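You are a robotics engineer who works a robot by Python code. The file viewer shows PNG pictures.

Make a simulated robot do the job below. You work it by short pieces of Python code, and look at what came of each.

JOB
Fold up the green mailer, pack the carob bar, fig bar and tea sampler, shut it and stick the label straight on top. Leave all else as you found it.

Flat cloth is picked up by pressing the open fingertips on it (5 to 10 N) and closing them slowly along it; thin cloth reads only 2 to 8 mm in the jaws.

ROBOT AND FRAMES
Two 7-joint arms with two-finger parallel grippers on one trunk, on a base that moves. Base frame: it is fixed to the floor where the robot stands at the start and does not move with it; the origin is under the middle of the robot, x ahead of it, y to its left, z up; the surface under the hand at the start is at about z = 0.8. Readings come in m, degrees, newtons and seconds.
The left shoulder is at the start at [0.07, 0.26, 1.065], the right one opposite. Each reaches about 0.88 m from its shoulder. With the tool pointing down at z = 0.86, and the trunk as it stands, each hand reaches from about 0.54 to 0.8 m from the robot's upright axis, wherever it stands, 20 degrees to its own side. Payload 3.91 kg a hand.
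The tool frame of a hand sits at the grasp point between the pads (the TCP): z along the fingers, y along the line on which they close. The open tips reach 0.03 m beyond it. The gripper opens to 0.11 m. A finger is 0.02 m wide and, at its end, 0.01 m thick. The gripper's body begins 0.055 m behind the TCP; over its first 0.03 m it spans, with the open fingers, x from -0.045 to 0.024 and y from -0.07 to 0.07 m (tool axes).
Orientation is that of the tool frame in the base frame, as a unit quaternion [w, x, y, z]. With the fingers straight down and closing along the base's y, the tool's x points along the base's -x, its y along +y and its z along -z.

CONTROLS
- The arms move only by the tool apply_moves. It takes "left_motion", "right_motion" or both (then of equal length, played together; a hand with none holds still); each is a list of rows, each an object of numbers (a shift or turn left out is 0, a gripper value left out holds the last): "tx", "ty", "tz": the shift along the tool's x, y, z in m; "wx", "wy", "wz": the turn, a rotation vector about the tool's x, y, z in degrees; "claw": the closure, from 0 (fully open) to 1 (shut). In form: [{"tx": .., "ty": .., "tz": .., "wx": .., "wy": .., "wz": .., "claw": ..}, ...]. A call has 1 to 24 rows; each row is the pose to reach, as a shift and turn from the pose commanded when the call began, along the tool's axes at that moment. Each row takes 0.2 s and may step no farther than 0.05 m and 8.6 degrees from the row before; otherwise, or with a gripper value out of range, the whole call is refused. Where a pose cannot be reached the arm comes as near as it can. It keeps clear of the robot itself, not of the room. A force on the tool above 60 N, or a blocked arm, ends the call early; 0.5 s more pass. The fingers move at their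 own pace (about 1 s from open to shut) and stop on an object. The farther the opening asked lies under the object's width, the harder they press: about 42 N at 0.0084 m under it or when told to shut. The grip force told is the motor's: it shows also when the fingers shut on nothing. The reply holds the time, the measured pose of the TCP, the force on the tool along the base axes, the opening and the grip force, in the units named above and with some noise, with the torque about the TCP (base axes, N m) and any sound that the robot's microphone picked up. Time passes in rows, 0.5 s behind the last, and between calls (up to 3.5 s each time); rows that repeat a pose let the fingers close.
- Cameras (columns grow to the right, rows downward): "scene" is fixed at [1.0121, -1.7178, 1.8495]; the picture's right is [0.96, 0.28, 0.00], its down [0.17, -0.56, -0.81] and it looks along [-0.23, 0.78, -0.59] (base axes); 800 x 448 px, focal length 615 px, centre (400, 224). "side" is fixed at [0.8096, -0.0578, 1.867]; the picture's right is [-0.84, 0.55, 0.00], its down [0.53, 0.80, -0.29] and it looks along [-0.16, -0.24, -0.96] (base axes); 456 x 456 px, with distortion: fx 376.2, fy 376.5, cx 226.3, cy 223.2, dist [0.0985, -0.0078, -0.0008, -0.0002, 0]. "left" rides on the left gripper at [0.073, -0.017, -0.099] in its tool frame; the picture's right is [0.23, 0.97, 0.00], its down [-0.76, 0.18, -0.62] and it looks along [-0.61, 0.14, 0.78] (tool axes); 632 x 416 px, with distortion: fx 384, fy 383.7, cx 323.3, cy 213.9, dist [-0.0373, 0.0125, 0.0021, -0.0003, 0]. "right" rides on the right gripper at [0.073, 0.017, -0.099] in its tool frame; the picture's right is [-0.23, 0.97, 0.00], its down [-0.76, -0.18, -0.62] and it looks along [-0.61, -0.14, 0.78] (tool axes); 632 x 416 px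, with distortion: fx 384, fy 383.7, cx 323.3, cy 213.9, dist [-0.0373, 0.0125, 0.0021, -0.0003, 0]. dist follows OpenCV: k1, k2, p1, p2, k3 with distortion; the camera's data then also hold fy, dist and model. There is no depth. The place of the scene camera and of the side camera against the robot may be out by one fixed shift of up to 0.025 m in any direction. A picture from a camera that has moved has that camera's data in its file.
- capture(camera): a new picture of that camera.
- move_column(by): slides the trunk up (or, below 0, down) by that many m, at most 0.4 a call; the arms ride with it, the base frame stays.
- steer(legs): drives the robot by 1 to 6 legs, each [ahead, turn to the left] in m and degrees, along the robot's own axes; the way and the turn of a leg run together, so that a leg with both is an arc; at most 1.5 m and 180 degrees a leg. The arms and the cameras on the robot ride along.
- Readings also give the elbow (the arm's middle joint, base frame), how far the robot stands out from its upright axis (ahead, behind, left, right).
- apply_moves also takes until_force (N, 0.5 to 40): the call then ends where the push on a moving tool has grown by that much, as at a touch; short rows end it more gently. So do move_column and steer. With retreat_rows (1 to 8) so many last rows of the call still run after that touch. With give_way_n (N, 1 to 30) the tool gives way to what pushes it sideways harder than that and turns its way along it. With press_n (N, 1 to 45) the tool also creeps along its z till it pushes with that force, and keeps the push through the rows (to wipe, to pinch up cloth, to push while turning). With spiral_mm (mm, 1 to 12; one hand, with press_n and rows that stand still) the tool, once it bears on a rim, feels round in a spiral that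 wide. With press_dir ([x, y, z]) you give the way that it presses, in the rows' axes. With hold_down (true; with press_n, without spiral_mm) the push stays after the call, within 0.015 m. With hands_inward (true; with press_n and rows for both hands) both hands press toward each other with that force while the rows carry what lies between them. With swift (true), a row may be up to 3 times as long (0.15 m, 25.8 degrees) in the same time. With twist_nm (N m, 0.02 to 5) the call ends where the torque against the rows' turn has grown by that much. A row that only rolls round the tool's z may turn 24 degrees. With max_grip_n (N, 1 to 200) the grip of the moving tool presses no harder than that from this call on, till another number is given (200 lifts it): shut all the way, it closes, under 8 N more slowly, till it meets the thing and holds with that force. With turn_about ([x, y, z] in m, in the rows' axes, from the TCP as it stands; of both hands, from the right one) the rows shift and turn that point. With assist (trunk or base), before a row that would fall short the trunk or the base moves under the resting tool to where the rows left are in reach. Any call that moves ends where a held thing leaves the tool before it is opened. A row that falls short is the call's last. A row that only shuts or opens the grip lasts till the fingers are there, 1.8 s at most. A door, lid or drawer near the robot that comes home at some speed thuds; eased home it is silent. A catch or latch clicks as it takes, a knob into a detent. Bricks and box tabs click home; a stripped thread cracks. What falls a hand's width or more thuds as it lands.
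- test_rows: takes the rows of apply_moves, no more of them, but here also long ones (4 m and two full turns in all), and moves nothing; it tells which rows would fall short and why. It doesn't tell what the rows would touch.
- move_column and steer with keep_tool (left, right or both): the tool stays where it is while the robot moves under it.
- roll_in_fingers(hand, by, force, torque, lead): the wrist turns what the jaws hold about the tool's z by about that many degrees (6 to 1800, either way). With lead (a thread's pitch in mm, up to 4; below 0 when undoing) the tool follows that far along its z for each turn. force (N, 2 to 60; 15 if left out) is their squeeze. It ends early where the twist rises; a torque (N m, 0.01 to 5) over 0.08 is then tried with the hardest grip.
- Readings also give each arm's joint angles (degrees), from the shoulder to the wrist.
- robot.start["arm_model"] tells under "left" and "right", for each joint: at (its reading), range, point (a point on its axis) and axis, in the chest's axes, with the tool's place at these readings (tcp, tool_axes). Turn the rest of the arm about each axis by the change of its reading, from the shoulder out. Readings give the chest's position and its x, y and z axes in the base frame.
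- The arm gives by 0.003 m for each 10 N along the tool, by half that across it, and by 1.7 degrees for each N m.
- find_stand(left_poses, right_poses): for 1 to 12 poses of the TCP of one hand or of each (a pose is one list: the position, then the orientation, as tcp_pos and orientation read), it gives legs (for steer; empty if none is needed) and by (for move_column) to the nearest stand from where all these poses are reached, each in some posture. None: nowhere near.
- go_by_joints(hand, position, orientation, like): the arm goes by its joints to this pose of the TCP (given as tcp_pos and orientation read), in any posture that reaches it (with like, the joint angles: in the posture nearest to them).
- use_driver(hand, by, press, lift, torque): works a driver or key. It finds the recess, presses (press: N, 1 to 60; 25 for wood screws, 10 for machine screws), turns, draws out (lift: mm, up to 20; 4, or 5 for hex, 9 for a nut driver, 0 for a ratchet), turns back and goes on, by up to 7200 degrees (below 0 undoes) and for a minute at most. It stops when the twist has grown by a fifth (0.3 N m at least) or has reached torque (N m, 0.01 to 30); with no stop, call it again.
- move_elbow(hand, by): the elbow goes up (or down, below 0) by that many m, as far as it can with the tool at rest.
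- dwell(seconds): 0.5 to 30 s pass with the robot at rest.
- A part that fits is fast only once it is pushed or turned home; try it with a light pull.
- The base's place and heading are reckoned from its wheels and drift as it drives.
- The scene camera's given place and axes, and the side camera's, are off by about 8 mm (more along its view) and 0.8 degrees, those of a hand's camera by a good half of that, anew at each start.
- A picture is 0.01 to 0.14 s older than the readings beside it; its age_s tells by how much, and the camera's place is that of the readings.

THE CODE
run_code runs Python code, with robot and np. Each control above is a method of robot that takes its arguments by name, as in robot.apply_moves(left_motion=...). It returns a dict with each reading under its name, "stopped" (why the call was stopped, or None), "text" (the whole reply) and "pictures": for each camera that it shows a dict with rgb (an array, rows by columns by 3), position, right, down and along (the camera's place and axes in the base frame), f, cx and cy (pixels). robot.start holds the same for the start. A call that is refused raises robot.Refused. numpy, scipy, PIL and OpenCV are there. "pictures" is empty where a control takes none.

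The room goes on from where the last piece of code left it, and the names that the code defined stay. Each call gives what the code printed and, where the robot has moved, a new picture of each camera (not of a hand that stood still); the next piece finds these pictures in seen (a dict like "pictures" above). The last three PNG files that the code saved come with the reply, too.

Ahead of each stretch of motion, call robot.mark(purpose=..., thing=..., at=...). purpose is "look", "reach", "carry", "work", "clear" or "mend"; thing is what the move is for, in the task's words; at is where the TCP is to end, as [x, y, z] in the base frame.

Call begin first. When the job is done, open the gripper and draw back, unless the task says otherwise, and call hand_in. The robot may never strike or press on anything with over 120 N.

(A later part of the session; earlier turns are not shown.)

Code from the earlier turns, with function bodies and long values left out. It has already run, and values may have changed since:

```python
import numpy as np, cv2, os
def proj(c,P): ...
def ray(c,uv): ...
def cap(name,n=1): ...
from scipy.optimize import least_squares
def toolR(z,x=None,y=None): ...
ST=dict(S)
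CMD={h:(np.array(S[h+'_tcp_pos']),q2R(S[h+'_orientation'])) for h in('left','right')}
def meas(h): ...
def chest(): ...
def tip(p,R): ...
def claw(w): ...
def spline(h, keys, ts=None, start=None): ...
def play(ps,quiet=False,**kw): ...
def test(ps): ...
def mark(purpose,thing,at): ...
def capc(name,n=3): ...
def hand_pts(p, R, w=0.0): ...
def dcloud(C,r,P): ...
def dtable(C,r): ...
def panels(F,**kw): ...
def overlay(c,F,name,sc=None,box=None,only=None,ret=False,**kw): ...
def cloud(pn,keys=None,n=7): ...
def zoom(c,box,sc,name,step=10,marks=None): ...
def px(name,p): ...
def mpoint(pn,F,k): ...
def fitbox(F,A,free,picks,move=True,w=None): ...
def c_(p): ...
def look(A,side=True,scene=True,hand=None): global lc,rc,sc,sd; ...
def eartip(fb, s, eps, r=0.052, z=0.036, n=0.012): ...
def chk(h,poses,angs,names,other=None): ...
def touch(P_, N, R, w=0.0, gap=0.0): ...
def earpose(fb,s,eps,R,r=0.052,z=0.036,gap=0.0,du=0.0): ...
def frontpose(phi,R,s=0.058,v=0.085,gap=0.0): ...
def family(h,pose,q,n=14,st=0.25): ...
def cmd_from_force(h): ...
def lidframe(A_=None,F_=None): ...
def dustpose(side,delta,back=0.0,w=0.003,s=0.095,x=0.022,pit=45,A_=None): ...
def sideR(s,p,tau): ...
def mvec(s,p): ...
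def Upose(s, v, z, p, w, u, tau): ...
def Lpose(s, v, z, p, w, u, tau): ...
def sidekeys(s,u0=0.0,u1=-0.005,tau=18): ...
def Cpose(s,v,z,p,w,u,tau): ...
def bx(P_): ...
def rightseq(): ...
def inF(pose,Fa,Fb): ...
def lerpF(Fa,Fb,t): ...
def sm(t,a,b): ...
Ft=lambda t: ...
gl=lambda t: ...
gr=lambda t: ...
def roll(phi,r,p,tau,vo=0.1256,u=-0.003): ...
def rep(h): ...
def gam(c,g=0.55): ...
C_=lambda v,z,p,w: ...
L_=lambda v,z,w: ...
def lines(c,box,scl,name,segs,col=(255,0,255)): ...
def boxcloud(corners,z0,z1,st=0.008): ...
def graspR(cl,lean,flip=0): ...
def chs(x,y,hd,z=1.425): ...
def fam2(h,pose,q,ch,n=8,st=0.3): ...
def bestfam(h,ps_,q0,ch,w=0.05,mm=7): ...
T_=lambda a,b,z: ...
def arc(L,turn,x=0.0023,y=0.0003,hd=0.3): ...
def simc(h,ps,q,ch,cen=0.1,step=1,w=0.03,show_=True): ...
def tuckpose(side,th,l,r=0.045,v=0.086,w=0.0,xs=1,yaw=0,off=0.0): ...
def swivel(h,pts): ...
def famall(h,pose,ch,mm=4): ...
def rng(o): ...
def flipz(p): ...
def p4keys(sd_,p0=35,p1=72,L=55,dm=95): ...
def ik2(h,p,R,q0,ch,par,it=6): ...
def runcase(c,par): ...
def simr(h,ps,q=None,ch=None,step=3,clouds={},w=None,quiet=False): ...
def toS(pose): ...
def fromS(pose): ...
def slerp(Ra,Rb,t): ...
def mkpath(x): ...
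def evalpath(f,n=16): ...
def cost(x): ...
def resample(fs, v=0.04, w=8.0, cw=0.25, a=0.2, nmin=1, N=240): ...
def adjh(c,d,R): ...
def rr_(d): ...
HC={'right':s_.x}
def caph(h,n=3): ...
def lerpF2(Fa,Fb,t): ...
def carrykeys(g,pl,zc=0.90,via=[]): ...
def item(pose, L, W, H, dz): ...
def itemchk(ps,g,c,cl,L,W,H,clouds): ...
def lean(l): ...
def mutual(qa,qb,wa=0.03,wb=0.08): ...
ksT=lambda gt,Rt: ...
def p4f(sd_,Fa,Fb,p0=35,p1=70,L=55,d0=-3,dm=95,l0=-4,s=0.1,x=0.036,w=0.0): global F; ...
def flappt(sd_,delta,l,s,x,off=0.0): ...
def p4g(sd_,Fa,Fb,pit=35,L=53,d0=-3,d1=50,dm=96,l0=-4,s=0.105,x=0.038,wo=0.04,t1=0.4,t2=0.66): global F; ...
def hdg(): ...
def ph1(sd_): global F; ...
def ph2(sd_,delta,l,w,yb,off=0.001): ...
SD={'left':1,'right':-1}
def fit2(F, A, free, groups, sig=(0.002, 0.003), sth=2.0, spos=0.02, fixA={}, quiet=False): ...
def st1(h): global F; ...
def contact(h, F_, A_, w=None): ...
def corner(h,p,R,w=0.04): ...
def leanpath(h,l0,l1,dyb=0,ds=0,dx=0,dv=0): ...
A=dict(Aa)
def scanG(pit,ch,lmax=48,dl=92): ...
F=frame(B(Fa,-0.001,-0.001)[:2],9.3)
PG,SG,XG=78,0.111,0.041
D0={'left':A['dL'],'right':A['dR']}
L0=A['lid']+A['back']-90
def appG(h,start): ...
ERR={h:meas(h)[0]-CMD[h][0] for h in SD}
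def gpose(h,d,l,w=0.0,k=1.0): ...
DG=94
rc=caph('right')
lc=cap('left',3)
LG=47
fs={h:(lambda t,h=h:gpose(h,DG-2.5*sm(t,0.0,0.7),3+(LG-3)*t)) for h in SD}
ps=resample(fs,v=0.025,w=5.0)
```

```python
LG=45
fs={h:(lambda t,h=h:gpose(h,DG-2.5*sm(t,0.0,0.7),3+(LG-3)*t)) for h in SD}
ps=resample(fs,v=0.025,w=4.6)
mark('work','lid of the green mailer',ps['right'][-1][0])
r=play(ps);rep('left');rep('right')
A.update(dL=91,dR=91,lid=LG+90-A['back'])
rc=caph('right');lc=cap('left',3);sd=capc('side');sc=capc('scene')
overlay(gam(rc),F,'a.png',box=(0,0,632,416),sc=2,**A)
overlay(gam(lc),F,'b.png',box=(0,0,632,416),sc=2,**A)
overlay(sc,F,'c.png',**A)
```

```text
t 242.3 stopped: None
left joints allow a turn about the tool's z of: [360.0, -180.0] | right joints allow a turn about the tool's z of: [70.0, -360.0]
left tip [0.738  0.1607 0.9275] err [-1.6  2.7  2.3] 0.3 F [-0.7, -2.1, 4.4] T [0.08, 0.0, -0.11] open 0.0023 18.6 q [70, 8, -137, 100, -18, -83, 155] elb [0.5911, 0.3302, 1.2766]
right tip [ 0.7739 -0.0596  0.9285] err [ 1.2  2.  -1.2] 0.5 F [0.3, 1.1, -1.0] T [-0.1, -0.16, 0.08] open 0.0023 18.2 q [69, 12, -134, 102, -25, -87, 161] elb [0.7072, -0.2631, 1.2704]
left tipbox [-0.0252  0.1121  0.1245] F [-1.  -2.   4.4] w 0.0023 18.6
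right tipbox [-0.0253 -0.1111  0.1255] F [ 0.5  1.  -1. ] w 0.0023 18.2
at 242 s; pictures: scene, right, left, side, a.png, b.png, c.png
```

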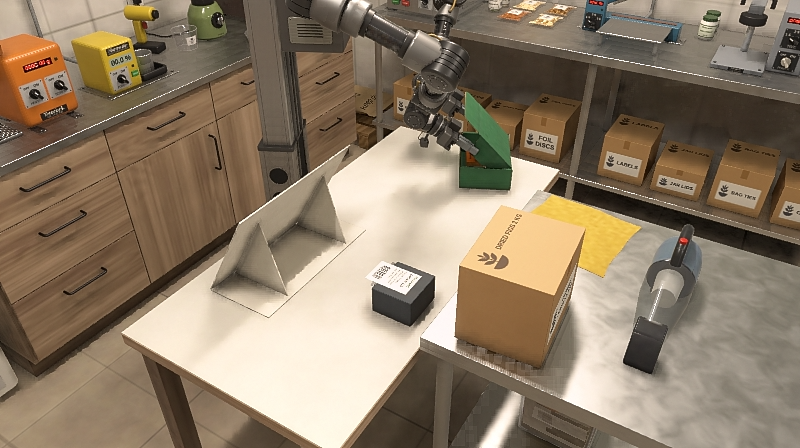

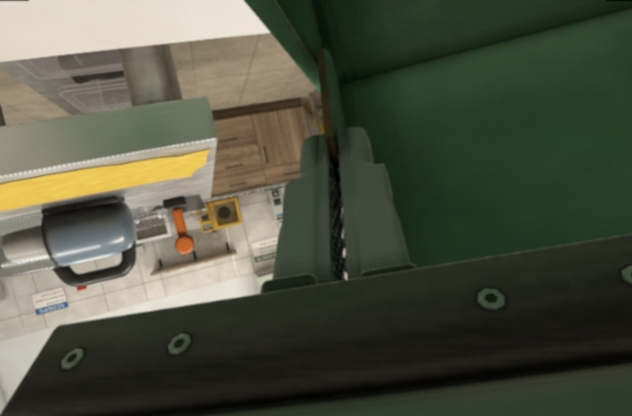

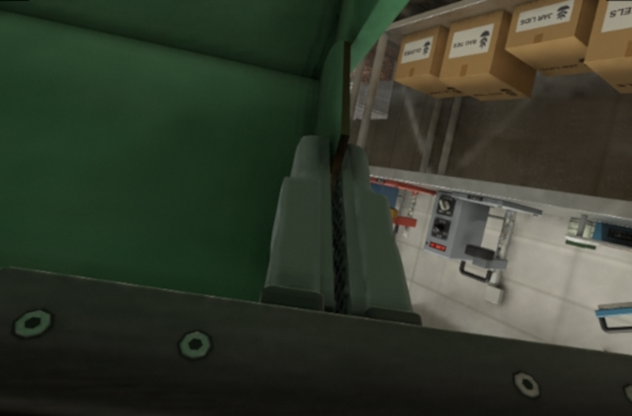

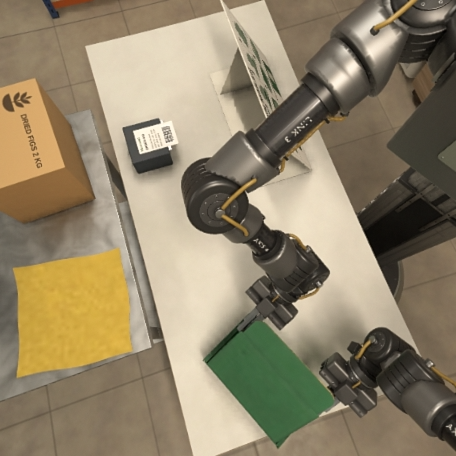

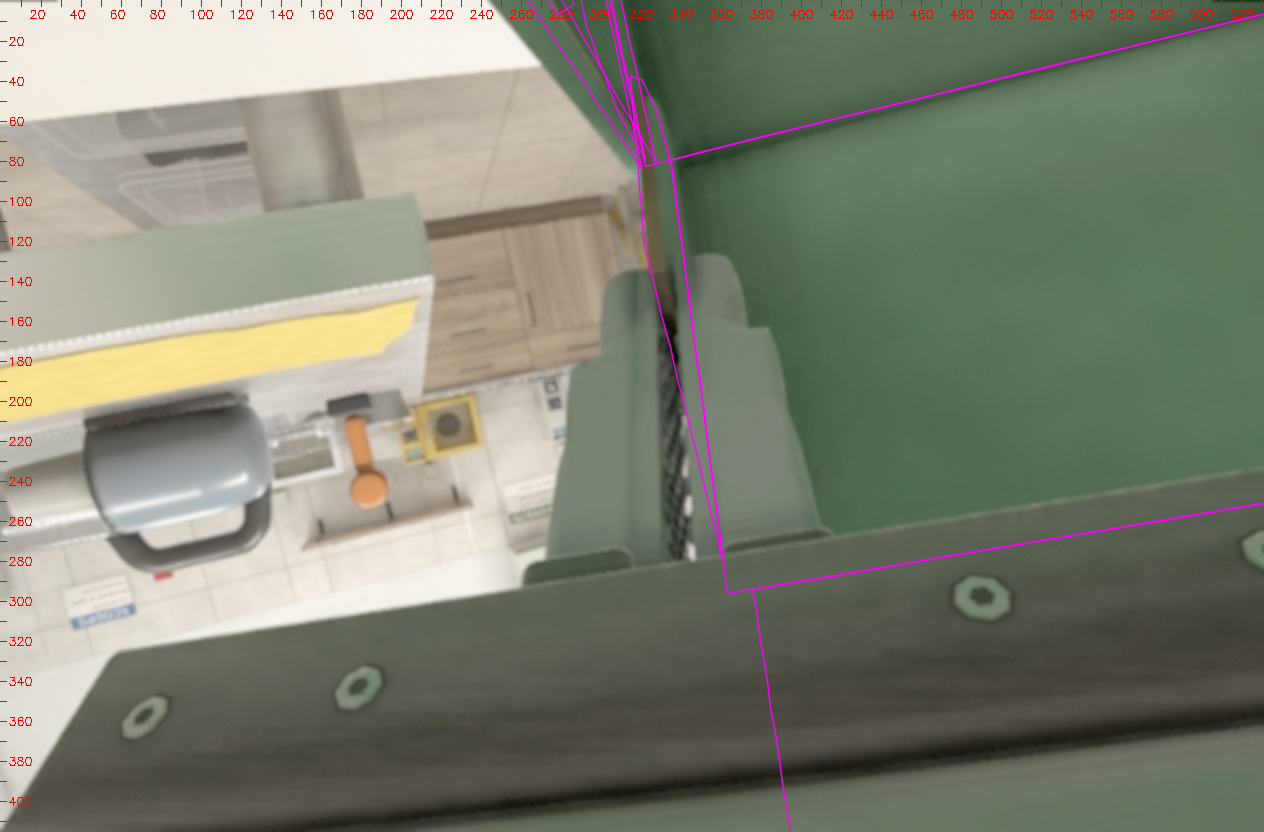

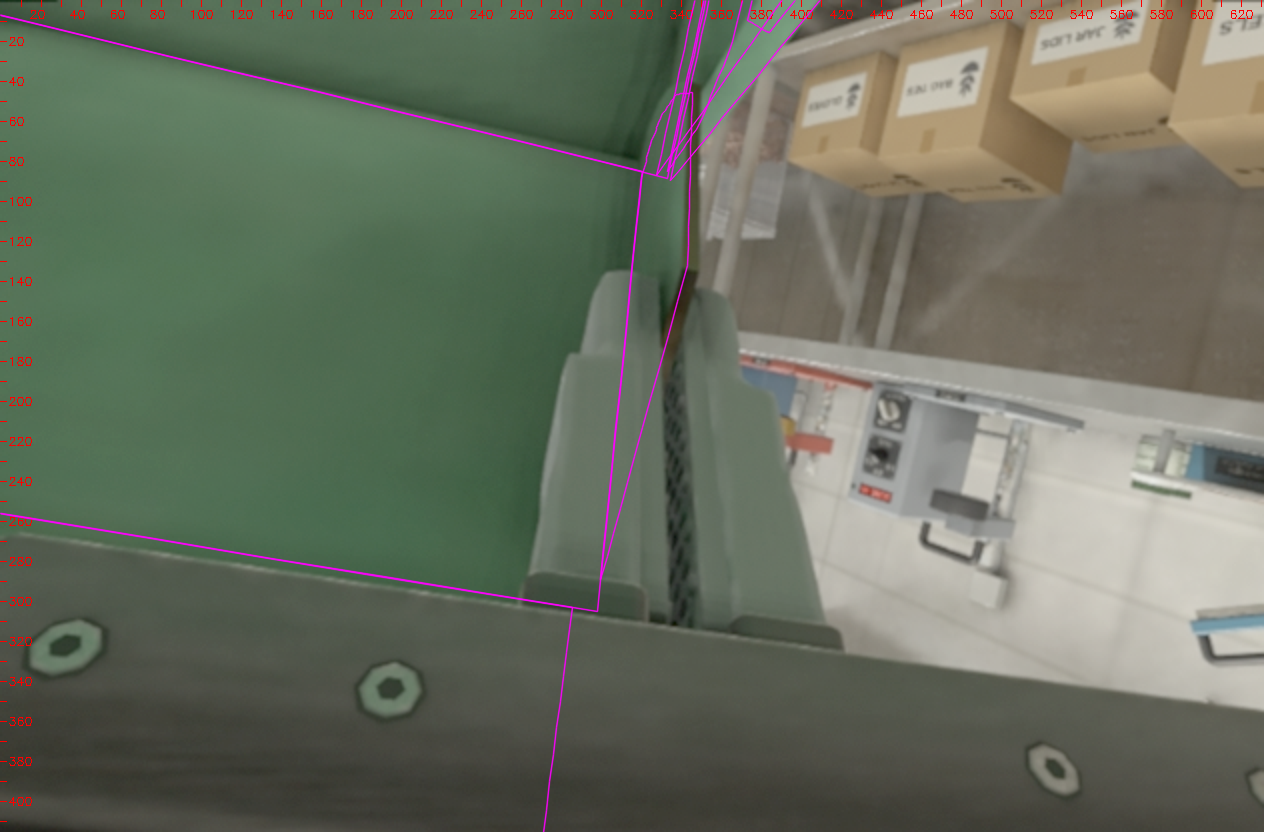

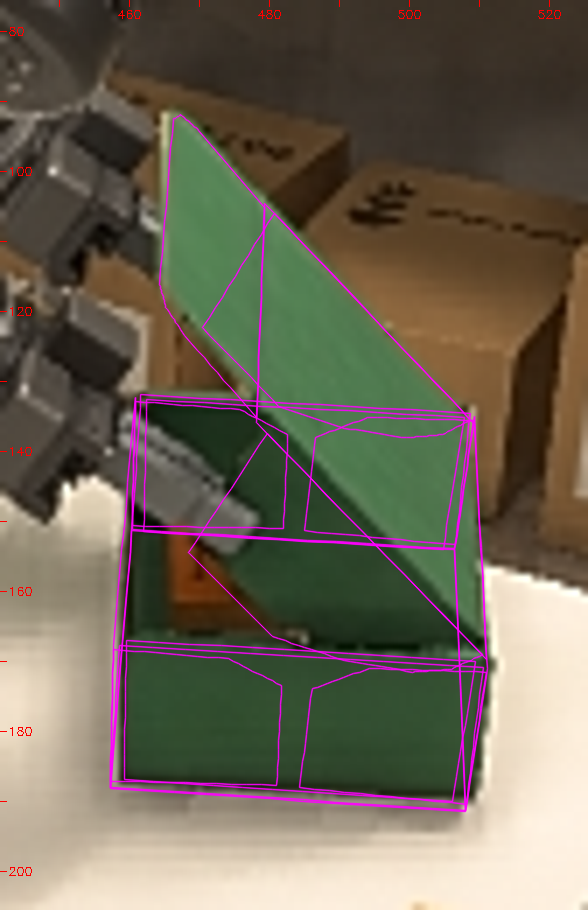

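```python
p,R=meas('right')
def onx(c,uv,xv=0.01):
    t,v=ray(c,np.array(uv,float));t=(t-p)@R;v=v[0]@R;return t+v*(xv-t[0])/v[0]
for nm,uv in (('tipL inner',(323,135)),('tipL outer',(303,139)),('stepL in',(300,178)),('stepL out',(286,183)),('L mid',(282,215)),('L root',(276,277)),('tipR inner',(338,129)),('tipR outer',(366,129)),('stepR in',(373,163)),('stepR out',(385,164)),('R mid',(394,205)),('R root',(409,262))):
    print(nm,onx(rc,uv).round(4),onx(rc,uv,0.008).round(4))
F6=F
def Tk(th,l,r=0.042,v=0.092,w=0.0,xs=-1,off=0.001): return tuckpose(1,th,l,r=r,v=v,w=w,xs=xs,off=off)
for xs in(-1,1):
  for zc in(1.426,1.36,1.30):
    ch_=(np.r_[chest()[0][:2],zc],chest()[1])
    g=Tk(-3,45,w=0.03,xs=xs);k1=Tk(-3,45,w=0.04,xs=xs,v=0.15)
    k0=dustpose(1,91,s=SG,x=XG,pit=PG,w=0.03,A_=lean(45),back=0.04)
    f=spline('left',[k0,k1,g]);ps_=[f(t) for t in np.linspace(0.05,1,20)]
    ps_+=[Tk(-3+102*t,45+25*t*t,xs=xs) for t in np.linspace(0.05,1,20)]
    print('xs',xs,'zc',zc);simr('left',ps_,ch=ch_,step=6)
```

```text
tipL inner [ 0.01   -0.0034  0.0243] [ 0.008  -0.0039  0.0283]
tipL outer [ 0.01   -0.0109  0.0245] [ 0.008  -0.0116  0.0285]
stepL in [ 0.01   -0.0108 -0.0011] [ 0.008  -0.0115  0.0021]
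stepL out [ 0.01   -0.0152 -0.0023] [ 0.008  -0.016   0.0008]
L mid [ 0.01   -0.0151 -0.0181] [ 0.008  -0.016  -0.0154]
L root [ 0.01   -0.0146 -0.0409] [ 0.008  -0.0154 -0.039 ]
tipR inner [0.01   0.0021 0.0265] [0.008  0.0018 0.0306]
tipR outer [0.01   0.0119 0.0219] [0.008  0.012  0.0259]
stepR in [ 0.01    0.012  -0.0009] [0.008  0.012  0.0023]
stepR out [ 0.01    0.0154 -0.0027] [0.008  0.0156 0.0004]
R mid [ 0.01    0.0152 -0.0227] [ 0.008   0.0153 -0.0202]
R root [ 0.01    0.0155 -0.0429] [ 0.008   0.0156 -0.041 ]
xs -1 zc 1.426
   left 0 [  69.   11. -134.  106.  -19.  -89.  151.] 0.0000 [0.58 0.35 1.27] card 0.431 table 0.131
   left 6 [  83.  -12. -147.  114.  -42. -103.  172.] 0.1484 [0.63 0.21 1.36] card 0.380 table 0.192
   left 12 [  83.  -16. -147.  106.  -84. -115.  172.] 0.2692 [0.63 0.18 1.36] card 0.393 table 0.241
   left 18 [  88.  -23. -147.  105.  -84. -115.  172.] 0.3420 [0.62 0.14 1.39] card 0.364 table 0.274
   left 24 [  81.  -23. -147.   95.  -84. -115.  172.] 0.3238 [0.61 0.14 1.35] card 0.344 table 0.235
   left 30 [  59.  -15. -147.   65.  -79. -115.  172.] 0.3997 [0.57 0.18 1.22] card 0.369 table 0.106
   left 36 [  28.   -7. -147.   23.  -42. -115.  104.] 0.4901 [0.42 0.2  1.08] card 0.440 table -0.045
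   left 39 [  26.   -6. -147.   22.  -36. -114.   69.] 0.5074 [0.4  0.2  1.08] card 0.445 table -0.045
left min {'card': 0.34, 'table': -0.045, 'err': 0.509}
xs -1 zc 1.36
   left 0 [  66.   20. -117.  117.  -23.  -94.  138.] 0.0000 [0.55 0.4  1.2 ] card 0.434 table 0.131
   left 6 [  87.   -4. -147.  121.  -54. -105.  172.] 0.0977 [0.63 0.27 1.32] card 0.448 table 0.157
   left 12 [  90.  -13. -147.  113.  -84. -115.  172.] 0.2406 [0.63 0.2  1.33] card 0.416 table 0.215
   left 18 [  94.  -22. -147.  112.  -84. -115.  172.] 0.3150 [0.62 0.14 1.36] card 0.369 table 0.242
   left 24 [  88.  -22. -147.  104.  -84. -115.  172.] 0.2929 [0.62 0.14 1.32] card 0.353 table 0.206
   left 30 [  69.  -11. -147.   80.  -83. -115.  172.] 0.3745 [0.6  0.21 1.2 ] card 0.407 table 0.090
   left 36 [  43.    1. -147.   46.  -80. -115.  137.] 0.4621 [0.49 0.27 1.07] card 0.503 table -0.045
   left 39 [  33.   -5. -147.   29.  -57. -115.  100.] 0.4784 [0.44 0.22 1.03] card 0.466 table -0.045
left min {'card': 0.353, 'table': -0.045, 'err': 0.478}
xs -1 zc 1.3
   left 0 [ 59.  26. -99. 126. -19. -98. 117.] 0.0000 [0.52 0.43 1.11] card 0.440 table 0.131
   left 6 [  90.    7. -142.  130.  -67. -103.  172.] 0.0942 [0.62 0.33 1.27] card 0.500 table 0.136
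   left 12 [  96.  -10. -147.  120.  -84. -115.  172.] 0.2202 [0.63 0.22 1.32] card 0.436 table 0.195
   left 18 [ 100.  -21. -147.  118.  -84. -115.  172.] 0.2934 [0.62 0.16 1.34] card 0.385 table 0.219
   left 24 [  94.  -20. -147.  111.  -84. -115.  172.] 0.2667 [0.63 0.16 1.3 ] card 0.372 table 0.183
   left 30 [  78.   -9. -147.   93.  -84. -115.  172.] 0.3605 [0.62 0.23 1.19] card 0.427 table 0.080
   left 36 [  61.   -3. -147.   71.  -81. -115.  137.] 0.4191 [0.57 0.26 1.09] card 0.469 table -0.024
   left 39 [  52.   -0. -147.   58.  -80. -115.  116.] 0.4461 [0.53 0.27 1.05] card 0.498 table -0.045
left min {'card': 0.366, 'table': -0.045, 'err': 0.446}
xs 1 zc 1.426
   left 0 [  69.   11. -134.  107.  -19.  -90.  151.] 0.0000 [0.58 0.35 1.27] card 0.431 table 0.133
   left 6 [  85.   22. -145.  116.    7.  -52.  154.] 0.0000 [0.58 0.42 1.37] card 0.498 table 0.161
   left 12 [  66.   44. -116.   90.    4.   30.  171.] 0.0000 [0.46 0.52 1.3 ] card 0.585 table 0.176
   left 18 [ 44.  38. -79.  67. -20.  61. 171.] 0.0000 [0.44 0.48 1.2 ] card 0.584 table 0.166
   left 24 [ 42.  34. -81.  69. -15.  56. 145.] 0.0000 [0.44 0.46 1.18] card 0.546 table 0.129
   left 30 [ 42.  31. -90.  62.  -4.  60. 113.] 0.0000 [0.44 0.44 1.17] card 0.543 table 0.087
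   left 36 [ 40.  23. -97.  44.  13.  70.  82.] 0.0000 [0.45 0.39 1.15] card 0.549 table 0.023
   left 39 [ 37.  14. -95.  24.  19.  81.  65.] 0.0000 [0.46 0.34 1.12] card 0.556 table 0.007
left min {'card': 0.431, 'table': 0.007, 'err': 0.0}
xs 1 zc 1.36
   left 0 [  66.   20. -116.  118.  -23.  -94.  137.] 0.0000 [0.55 0.4  1.2 ] card 0.434 table 0.133
   left 6 [ 29.  26. -39. 123. -78. -60. 142.] 0.0000 [0.41 0.42 1.07] card 0.498 table 0.161
   left 12 [ 30.  36. -30.  94. -68.  13. 148.] 0.0000 [0.39 0.47 1.1 ] card 0.585 table 0.176
   left 18 [ 34.  33. -37.  72. -68.  43. 151.] 0.0000 [0.42 0.46 1.1 ] card 0.584 table 0.166
   left 24 [ 32.  32. -44.  77. -55.  41. 130.] 0.0000 [0.41 0.45 1.09] card 0.546 table 0.129
   left 30 [ 33.  33. -56.  74. -46.  47.  93.] 0.0000 [0.41 0.45 1.09] card 0.543 table 0.087
   left 36 [ 38.  31. -71.  64. -32.  56.  54.] 0.0000 [0.43 0.44 1.1 ] card 0.549 table 0.023
   left 39 [ 40.  28. -80.  56. -23.  62.  36.] 0.0000 [0.45 0.43 1.1 ] card 0.556 table 0.007
left min {'card': 0.434, 'table': 0.007, 'err': 0.0}
xs 1 zc 1.3
   left 0 [  59.   26. -100.  126.  -18.  -99.  117.] 0.0000 [0.52 0.43 1.11] card 0.440 table 0.133
   left 6 [  17.    9.  -40.  130.   61. -101.   -2.] 0.0000 [0.38 0.3  0.95] card 0.495 table 0.089
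   left 12 [  30.  -18.   30.  111.   39. -115.   -9.] 0.2200 [0.48 0.17 1.  ] card 0.451 table 0.128
   left 18 [  48.  -23.   72.   96.   16. -115.    9.] 0.2783 [0.55 0.17 1.07] card 0.474 table 0.176
   left 24 [  50.  -23.   82.  107.    5. -115.  -16.] 0.3616 [0.55 0.17 1.07] card 0.476 table 0.198
   left 30 [  51.  -23.   92.  101.   -3. -115.  -54.] 0.3301 [0.55 0.17 1.07] card 0.473 table 0.160
   left 36 [  50.  -23.   97.   86.   -9. -115.  -96.] 0.2388 [0.55 0.17 1.06] card 0.468 table 0.088
   left 39 [  49.  -23.   98.   76.  -11. -115. -117.] 0.1796 [0.54 0.17 1.06] card 0.466 table 0.041
left min {'card': 0.44, 'table': 0.041, 'err': 0.362}
at 242 s; pictures: none, as the robot has not moved
```

```python
def Tk(th,l,r=0.046,v=0.091,w=0.0,g=7,off=0.001,back=0.0):
    o,es_,ev_,en=lidframe(lean(l));t=np.radians(th);et=es_*np.cos(t)+en*np.sin(t);nt=-es_*np.sin(t)+en*np.cos(t)
    y=np.radians(g);z=-ev_*np.cos(y)+et*np.sin(y)
    return tip(o+0.155*es_+r*et+v*ev_-off*nt-back*z,toolR(z,x=et))+(claw(w),)
g=Tk(-3,45,w=0.032);k2=Tk(-3,45,w=0.04,back=0.035)
k0=dustpose(1,91,s=SG,x=XG,pit=PG,w=0.03,A_=lean(45),back=0.032);k0=(k0[0]-ERR['left'],)+k0[1:]
o,es_,ev_,en=lidframe(lean(45))
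Rm=slerp(k0[1],g[1],0.5)
k1=tip(o+0.178*es_+0.036*en+0.142*ev_,Rm)+(claw(0.04),)
st=(CMD['left'][0],CMD['left'][1],claw(0.026))
f=spline('left',[k0,k1,k2,g],start=st);ps=resample({'left':f},v=0.03,w=8.2)
pn=panels(F,**A);qs=simr('left',ps['left'],step=3)
for k in ps['left']:
    C,r_=hand_pts(k[0],k[1],0.11*(1-k[2]));print('   ',bx(k[0]+0.03*k[1][:,2]).round(3),{n:round(dcloud(C,r_,cloud(pn,[n])),3) for n in ('dL','lid','tuck','sL')})
print(mutual(qs,[np.array(ST['right_joint angles'])]*len(qs),0.04,0.003))
ps2=[Tk(-3+104*t,45+24*t*t) for t in np.linspace(0.05,1,20)]
simr('left',ps2,q=qs[-1])
test({'left':ps['left']+ps2[3::4]})
```

```text
left 0 [  70.    8. -137.  100.  -16.  -84.  152.] 0.0000 [0.59 0.33 1.27] card 0.435 table 0.114
   left 3 [  79.   12. -142.  113.  -10.  -77.  157.] 0.0000 [0.6  0.37 1.33] card 0.472 table 0.151
   left 6 [  81.   28. -141.  115.    9.  -48.  145.] 0.0000 [0.55 0.46 1.35] card 0.516 table 0.152
   left 9 [  80.   39. -135.  108.    5.  -16.  152.] 0.0000 [0.51 0.51 1.35] card 0.559 table 0.153
   left 12 [  73.   42. -126.   97.    4.   14.  161.] 0.0000 [0.48 0.52 1.32] card 0.576 table 0.160
   left 15 [  60.   42. -108.   82.   -0.   42.  169.] 0.0000 [0.46 0.51 1.27] card 0.580 table 0.166
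   left 18 [ 47.  34. -87.  62. -14.  68. 172.] 0.0000 [0.46 0.46 1.2 ] card 0.574 table 0.154
   left 21 [ 45.  30. -79.  61. -25.  66. 167.] 0.0000 [0.46 0.44 1.19] card 0.544 table 0.154
left min {'card': 0.431, 'table': 0.114, 'err': 0.0}
    [-0.031  0.109  0.126] {'dL': 0.008, 'lid': 0.036, 'tuck': 0.021, 'sL': 0.048}
    [-0.048  0.109  0.136] {'dL': 0.013, 'lid': 0.041, 'tuck': 0.031, 'sL': 0.058}
    [-0.055  0.114  0.151] {'dL': 0.025, 'lid': 0.036, 'tuck': 0.033, 'sL': 0.072}
    [-0.058  0.12   0.156] {'dL': 0.026, 'lid': 0.033, 'tuck': 0.032, 'sL': 0.077}
    [-0.06   0.126  0.159] {'dL': 0.028, 'lid': 0.032, 'tuck': 0.027, 'sL': 0.079}
    [-0.061  0.131  0.161] {'dL': 0.03, 'lid': 0.031, 'tuck': 0.024, 'sL': 0.081}
    [-0.063  0.135  0.163] {'dL': 0.032, 'lid': 0.031, 'tuck': 0.023, 'sL': 0.083}
    [-0.064  0.139  0.165] {'dL': 0.035, 'lid': 0.032, 'tuck': 0.023, 'sL': 0.084}
    [-0.066  0.141  0.168] {'dL': 0.038, 'lid': 0.034, 'tuck': 0.023, 'sL': 0.085}
    [-0.068  0.143  0.171] {'dL': 0.041, 'lid': 0.036, 'tuck': 0.023, 'sL': 0.086}
    [-0.069  0.142  0.174] {'dL': 0.044, 'lid': 0.038, 'tuck': 0.022, 'sL': 0.087}
    [-0.071  0.14   0.178] {'dL': 0.045, 'lid': 0.039, 'tuck': 0.02, 'sL': 0.088}
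    [-0.071  0.138  0.182] {'dL': 0.046, 'lid': 0.04, 'tuck': 0.019, 'sL': 0.089}
    [-0.071  0.136  0.186] {'dL': 0.047, 'lid': 0.04, 'tuck': 0.018, 'sL': 0.091}
    [-0.07   0.134  0.19 ] {'dL': 0.047, 'lid': 0.04, 'tuck': 0.017, 'sL': 0.093}
    [-0.069  0.132  0.195] {'dL': 0.047, 'lid': 0.041, 'tuck': 0.018, 'sL': 0.096}
    [-0.067  0.131  0.199] {'dL': 0.047, 'lid': 0.041, 'tuck': 0.019, 'sL': 0.1}
    [-0.064  0.129  0.204] {'dL': 0.048, 'lid': 0.041, 'tuck': 0.021, 'sL': 0.104}
    [-0.06   0.128  0.21 ] {'dL': 0.048, 'lid': 0.043, 'tuck': 0.025, 'sL': 0.11}
    [-0.055  0.118  0.216] {'dL': 0.047, 'lid': 0.041, 'tuck': 0.021, 'sL': 0.114}
    [-0.057  0.099  0.218] {'dL': 0.044, 'lid': 0.038, 'tuck': 0.013, 'sL': 0.105}
    [-0.058  0.091  0.218] {'dL': 0.043, 'lid': 0.036, 'tuck': 0.013, 'sL': 0.101}
[0.071, 0.071, 0.082, 0.1, 0.118, 0.135, 0.151, 0.156, 0.161, 0.165, 0.167, 0.167, 0.169, 0.17, 0.172, 0.174, 0.174, 0.171, 0.169, 0.16, 0.141, 0.133]
   left 0 [ 45.  30. -79.  61. -26.  66. 161.] 0.0000 [0.46 0.44 1.19] card 0.548 table 0.149
   left 3 [ 46.  30. -83.  61. -22.  66. 146.] 0.0000 [0.47 0.44 1.19] card 0.545 table 0.131
   left 6 [ 46.  30. -88.  61. -17.  66. 130.] 0.0000 [0.47 0.44 1.19] card 0.543 table 0.113
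   left 9 [ 46.  29. -93.  59. -11.  65. 115.] 0.0000 [0.47 0.44 1.19] card 0.541 table 0.096
   left 12 [ 46.  28. -98.  56.  -3.  65. 100.] 0.0000 [0.47 0.43 1.18] card 0.542 table 0.082
   left 15 [  45.   26. -102.   51.    5.   65.   84.] 0.0000 [0.47 0.41 1.17] card 0.546 table 0.047
   left 18 [  43.   22. -104.   43.   14.   66.   69.] 0.0000 [0.47 0.39 1.16] card 0.553 table 0.028
   left 19 [  42.   20. -104.   39.   17.   67.   63.] 0.0000 [0.47 0.38 1.15] card 0.556 table 0.023
left min {'card': 0.541, 'table': 0.023, 'err': 0.0}
every row is in reach
at 242 s; pictures: scene, side
```

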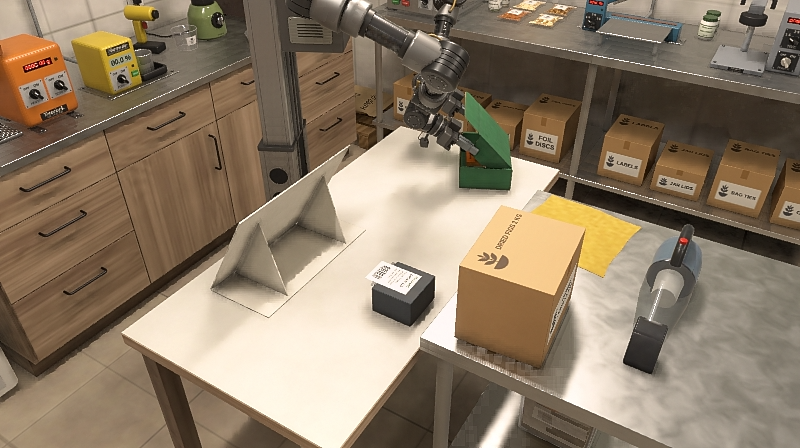

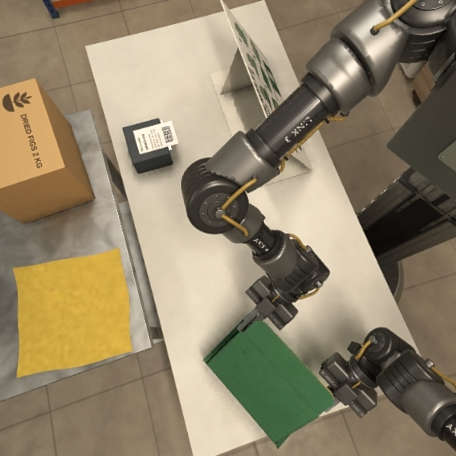

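```python
mark('reach','tuck flap of the green mailer',g[0])
r=play({'left':[(CMD['left'][0],CMD['left'][1],claw(0.026))]+ps['left']})
rep('left');rep('right')
A.update(dL=89)
lc=cap('left',3);sd=capc('side');sc=capc('scene');rc=caph('right')
overlay(gam(lc),F,'a.png',box=(0,0,632,416),sc=2,**A)
overlay(sd,F,'b.png',**A)
```

```text
t 249.0 stopped: None
left joints allow a turn about the tool's z of: [360.0, -50.0]
left tip [0.7084 0.137  1.0231] err [-1.   2.4  1.8] 0.6 F [0.2, 0.4, 1.0] T [-0.03, -0.02, -0.04] open 0.0321 0.0 q [45, 31, -79, 62, -24, 66, 168] elb [0.4609, 0.4478, 1.1876]
right tip [ 0.7742 -0.0603  0.9279] err [ 1.7  1.5 -1.5] 0.5 F [0.3, -0.3, 0.0] T [-0.12, 0.17, -0.04] open 0.0023 17.9 q [68, 12, -134, 102, -26, -86, 160] elb [0.705, -0.267, 1.271]
left tipbox [-0.0582  0.0936  0.2201] F [0.3 0.4 1. ] w 0.0321 0.0
right tipbox [-0.0251 -0.1118  0.1249] F [ 0.2 -0.3  0. ] w 0.0023 17.9
at 249 s; pictures: scene, left, side, a.png, b.png
```

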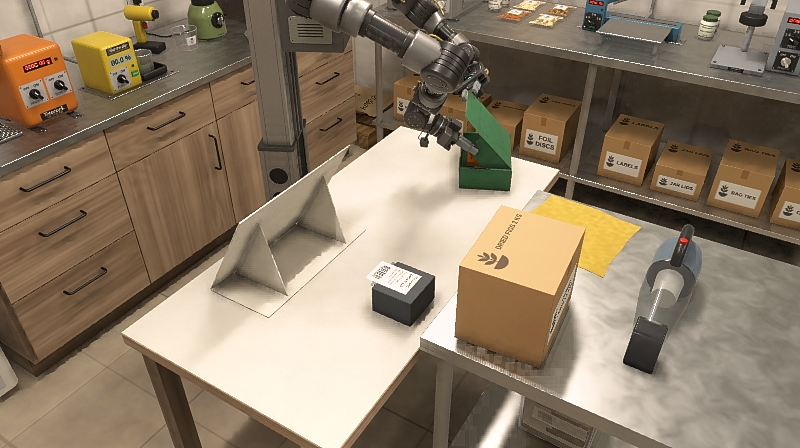

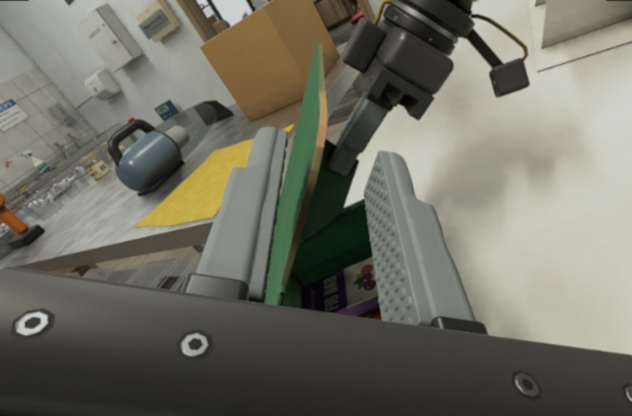

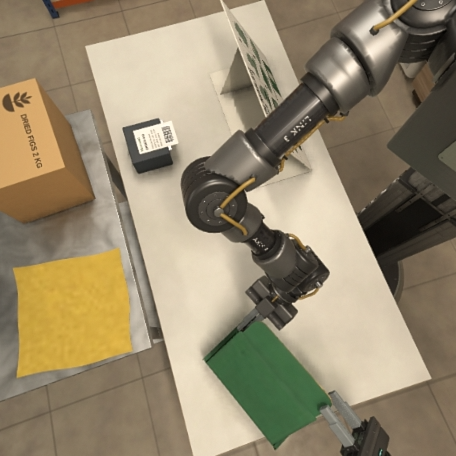

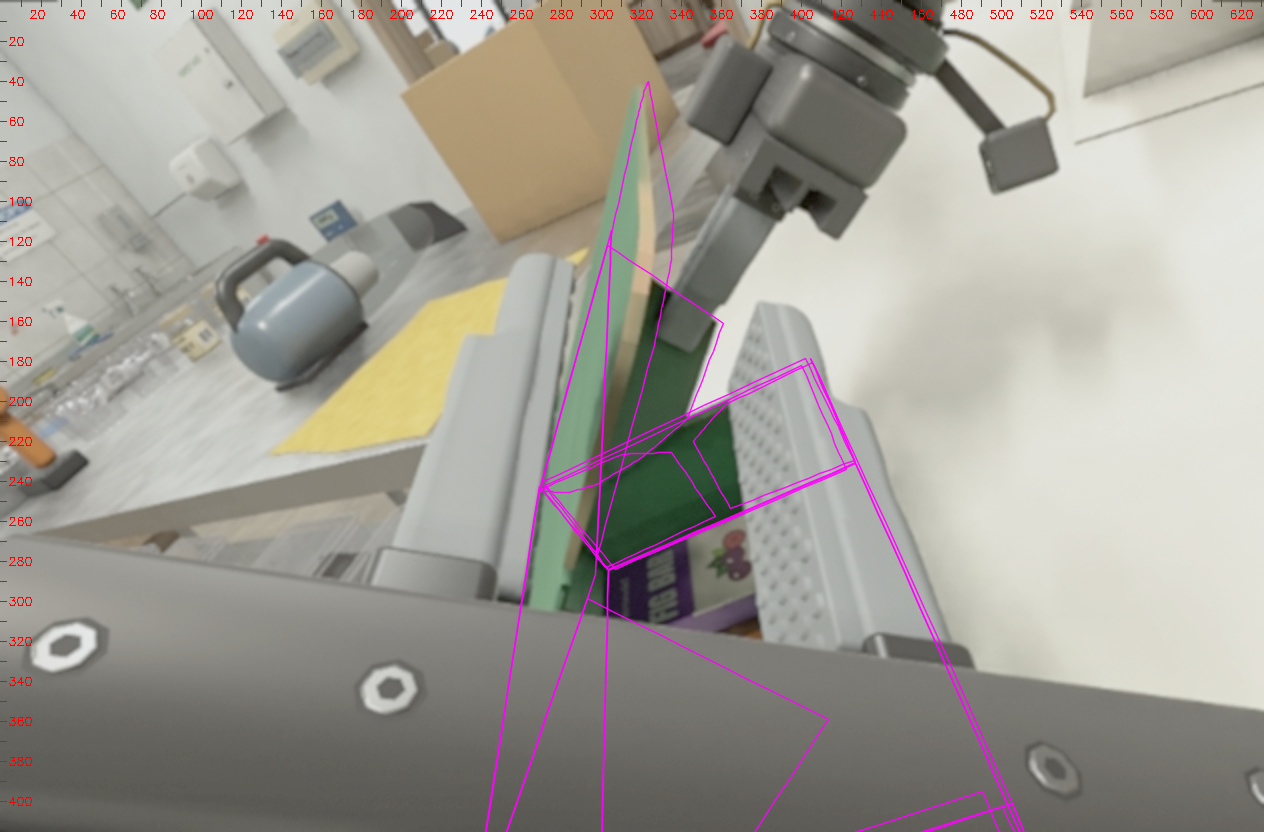

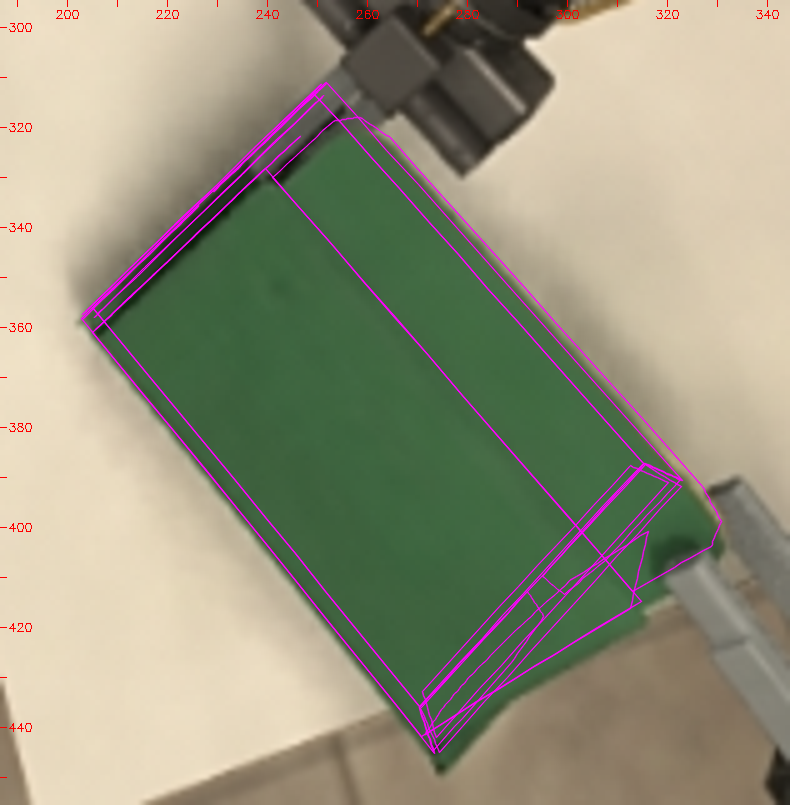

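```python
p,R=meas('left');w=ST['left_opening']
pts=[p+R@np.array(x_) for x_ in ([0.01,-w/2,0.03],[0.01,w/2,0.03],[-0.01,w/2,0.03],[0.009,-w/2,0.028],[0.009,w/2,0.028],[-0.009,w/2,0.028])]
print(proj(lc,np.array(pts)).round(1))
zoom(gam(lc),(230,30,430,320),4,'a.png',step=10)
overlay(gam(rc),F,'b.png',box=(0,0,632,416),sc=2,**A)
```

```text
[[282.1 128.4]
 [366.7 146.3]
 [352.1 188.9]
 [281.1 133.3]
 [366.4 151.2]
 [353.1 189.8]]
at 249 s; pictures: a.png, b.png
```

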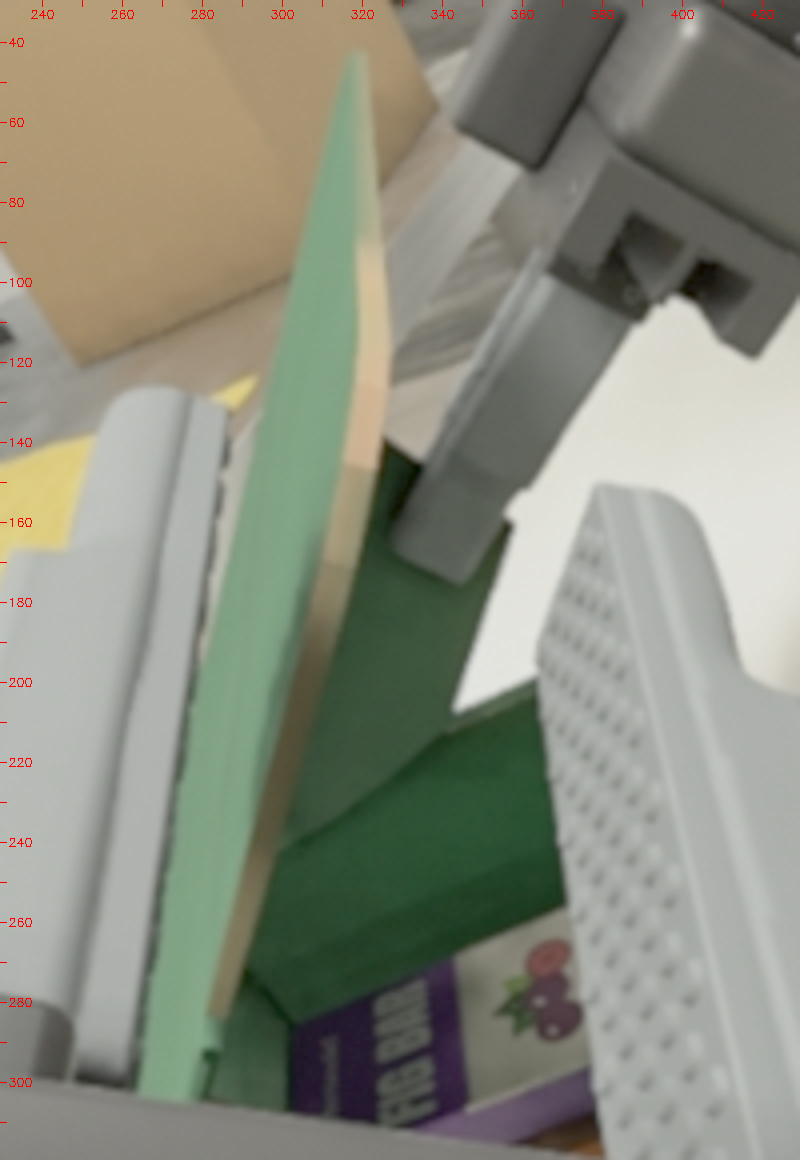

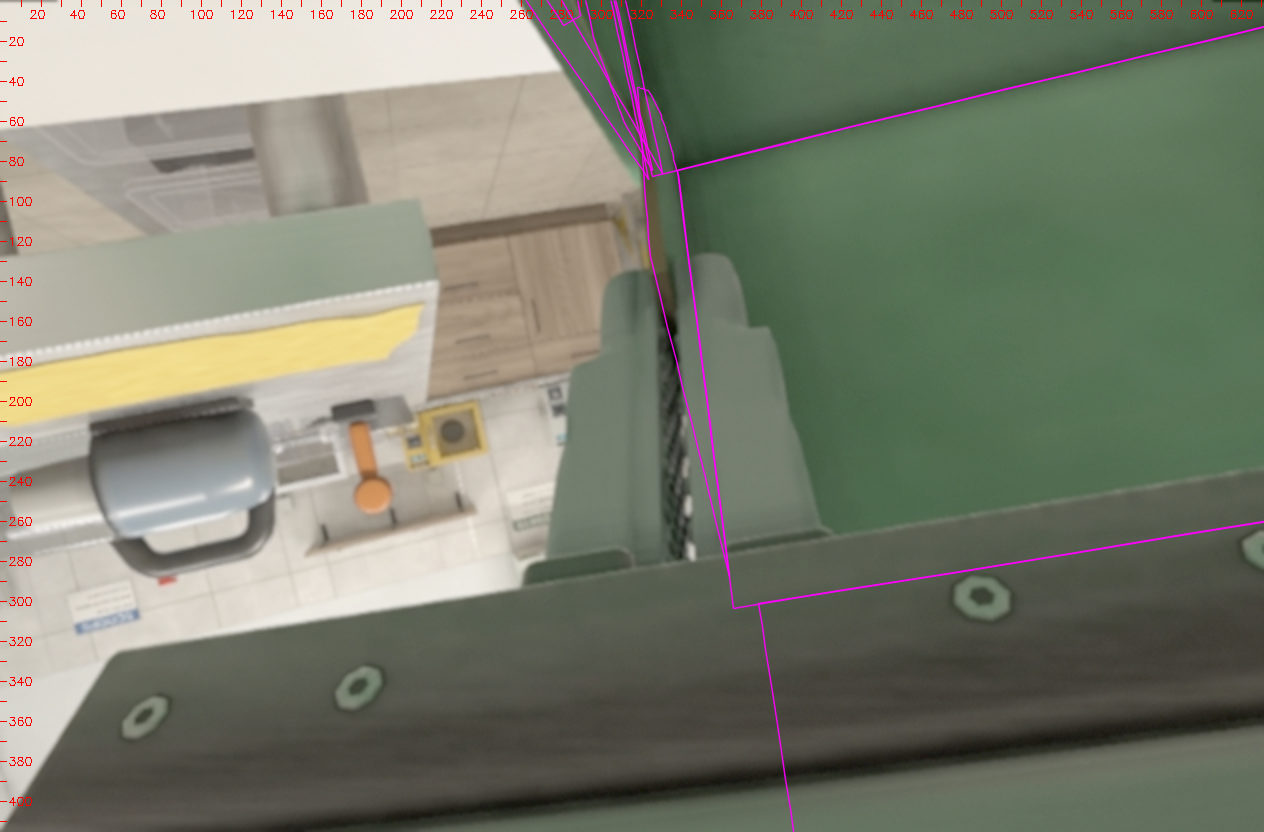

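```python
fp=[([0.01,-w/2-0.0013,0.03],px('a.png',(229,408))[1]),([0.01,w/2+0.0013,0.03],px('a.png',(595,484))[1]),([-0.01,w/2+0.0013,0.03],px('a.png',(536,650))[1])]
def rr(x):
    c=adjh(lc,np.r_[x,0,0,0],R);return np.r_[np.concatenate([proj(c,p+R@np.array(a))[0]-b for a,b in fp]),x/0.003]
s=least_squares(rr,np.zeros(3),x_scale=0.001);print(s.x,rr(s.x).round(1))
HC['left']=np.r_[s.x,0,0,0];lc2=adjh(lc,HC['left'],R)
pk=[(('tuck',7),(lc2,px('a.png',(228,1020))[1])),(('tuck',6),(lc2,px('a.png',(357,570))[1])),(('dR',5),(lc2,px('a.png',(513,522))[1])),(('edge','tuck',3,4),(lc2,px('a.png',(368,70))[1])),(('edge','tuck',3,4),(lc2,px('a.png',(381,235))[1])),(('uv',0.08,-0.1155,0),(lc2,px('a.png',(293,1025))[1])),(('edge','dR',4,5),(lc2,px('a.png',(456,700))[1]))]
Fa,Aa=fit2(F,A,['lid','tuck'],[pk],sig=(0.0005,),spos=0.005,fixA={'lid':2,'tuck':4})
pn=panels(Fa,**Aa);print('tuck in tool frame',((pn['tuck'][4:]-p)@R).round(4))
overlay(gam(lc2),Fa,'b.png',box=(230,30,430,320),sc=4,**Aa)
```

```text
[ 0.0003 -0.0033  0.0007] [ 0.4 -0.4  0.  -0.2 -0.6  0.6  0.1 -1.1  0.2]
dC(box) [ 0.0024 -0.0002  0.    ] th 9.4 {'lid': 44.5, 'tuck': 0.6} off [0.     0.     0.0004] res [ 0.5 -4.8 -1.1  2.5  0.3 -0.  -0.8  1.5  1.2  3.7  0.3]
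tuck in tool frame [[ 0.0182 -0.0033  0.038 ]
 [ 0.0149 -0.0035  0.0235]
 [ 0.0027 -0.004   0.0161]
 [-0.0469 -0.0058  0.0102]]
at 249 s; pictures: b.png
```

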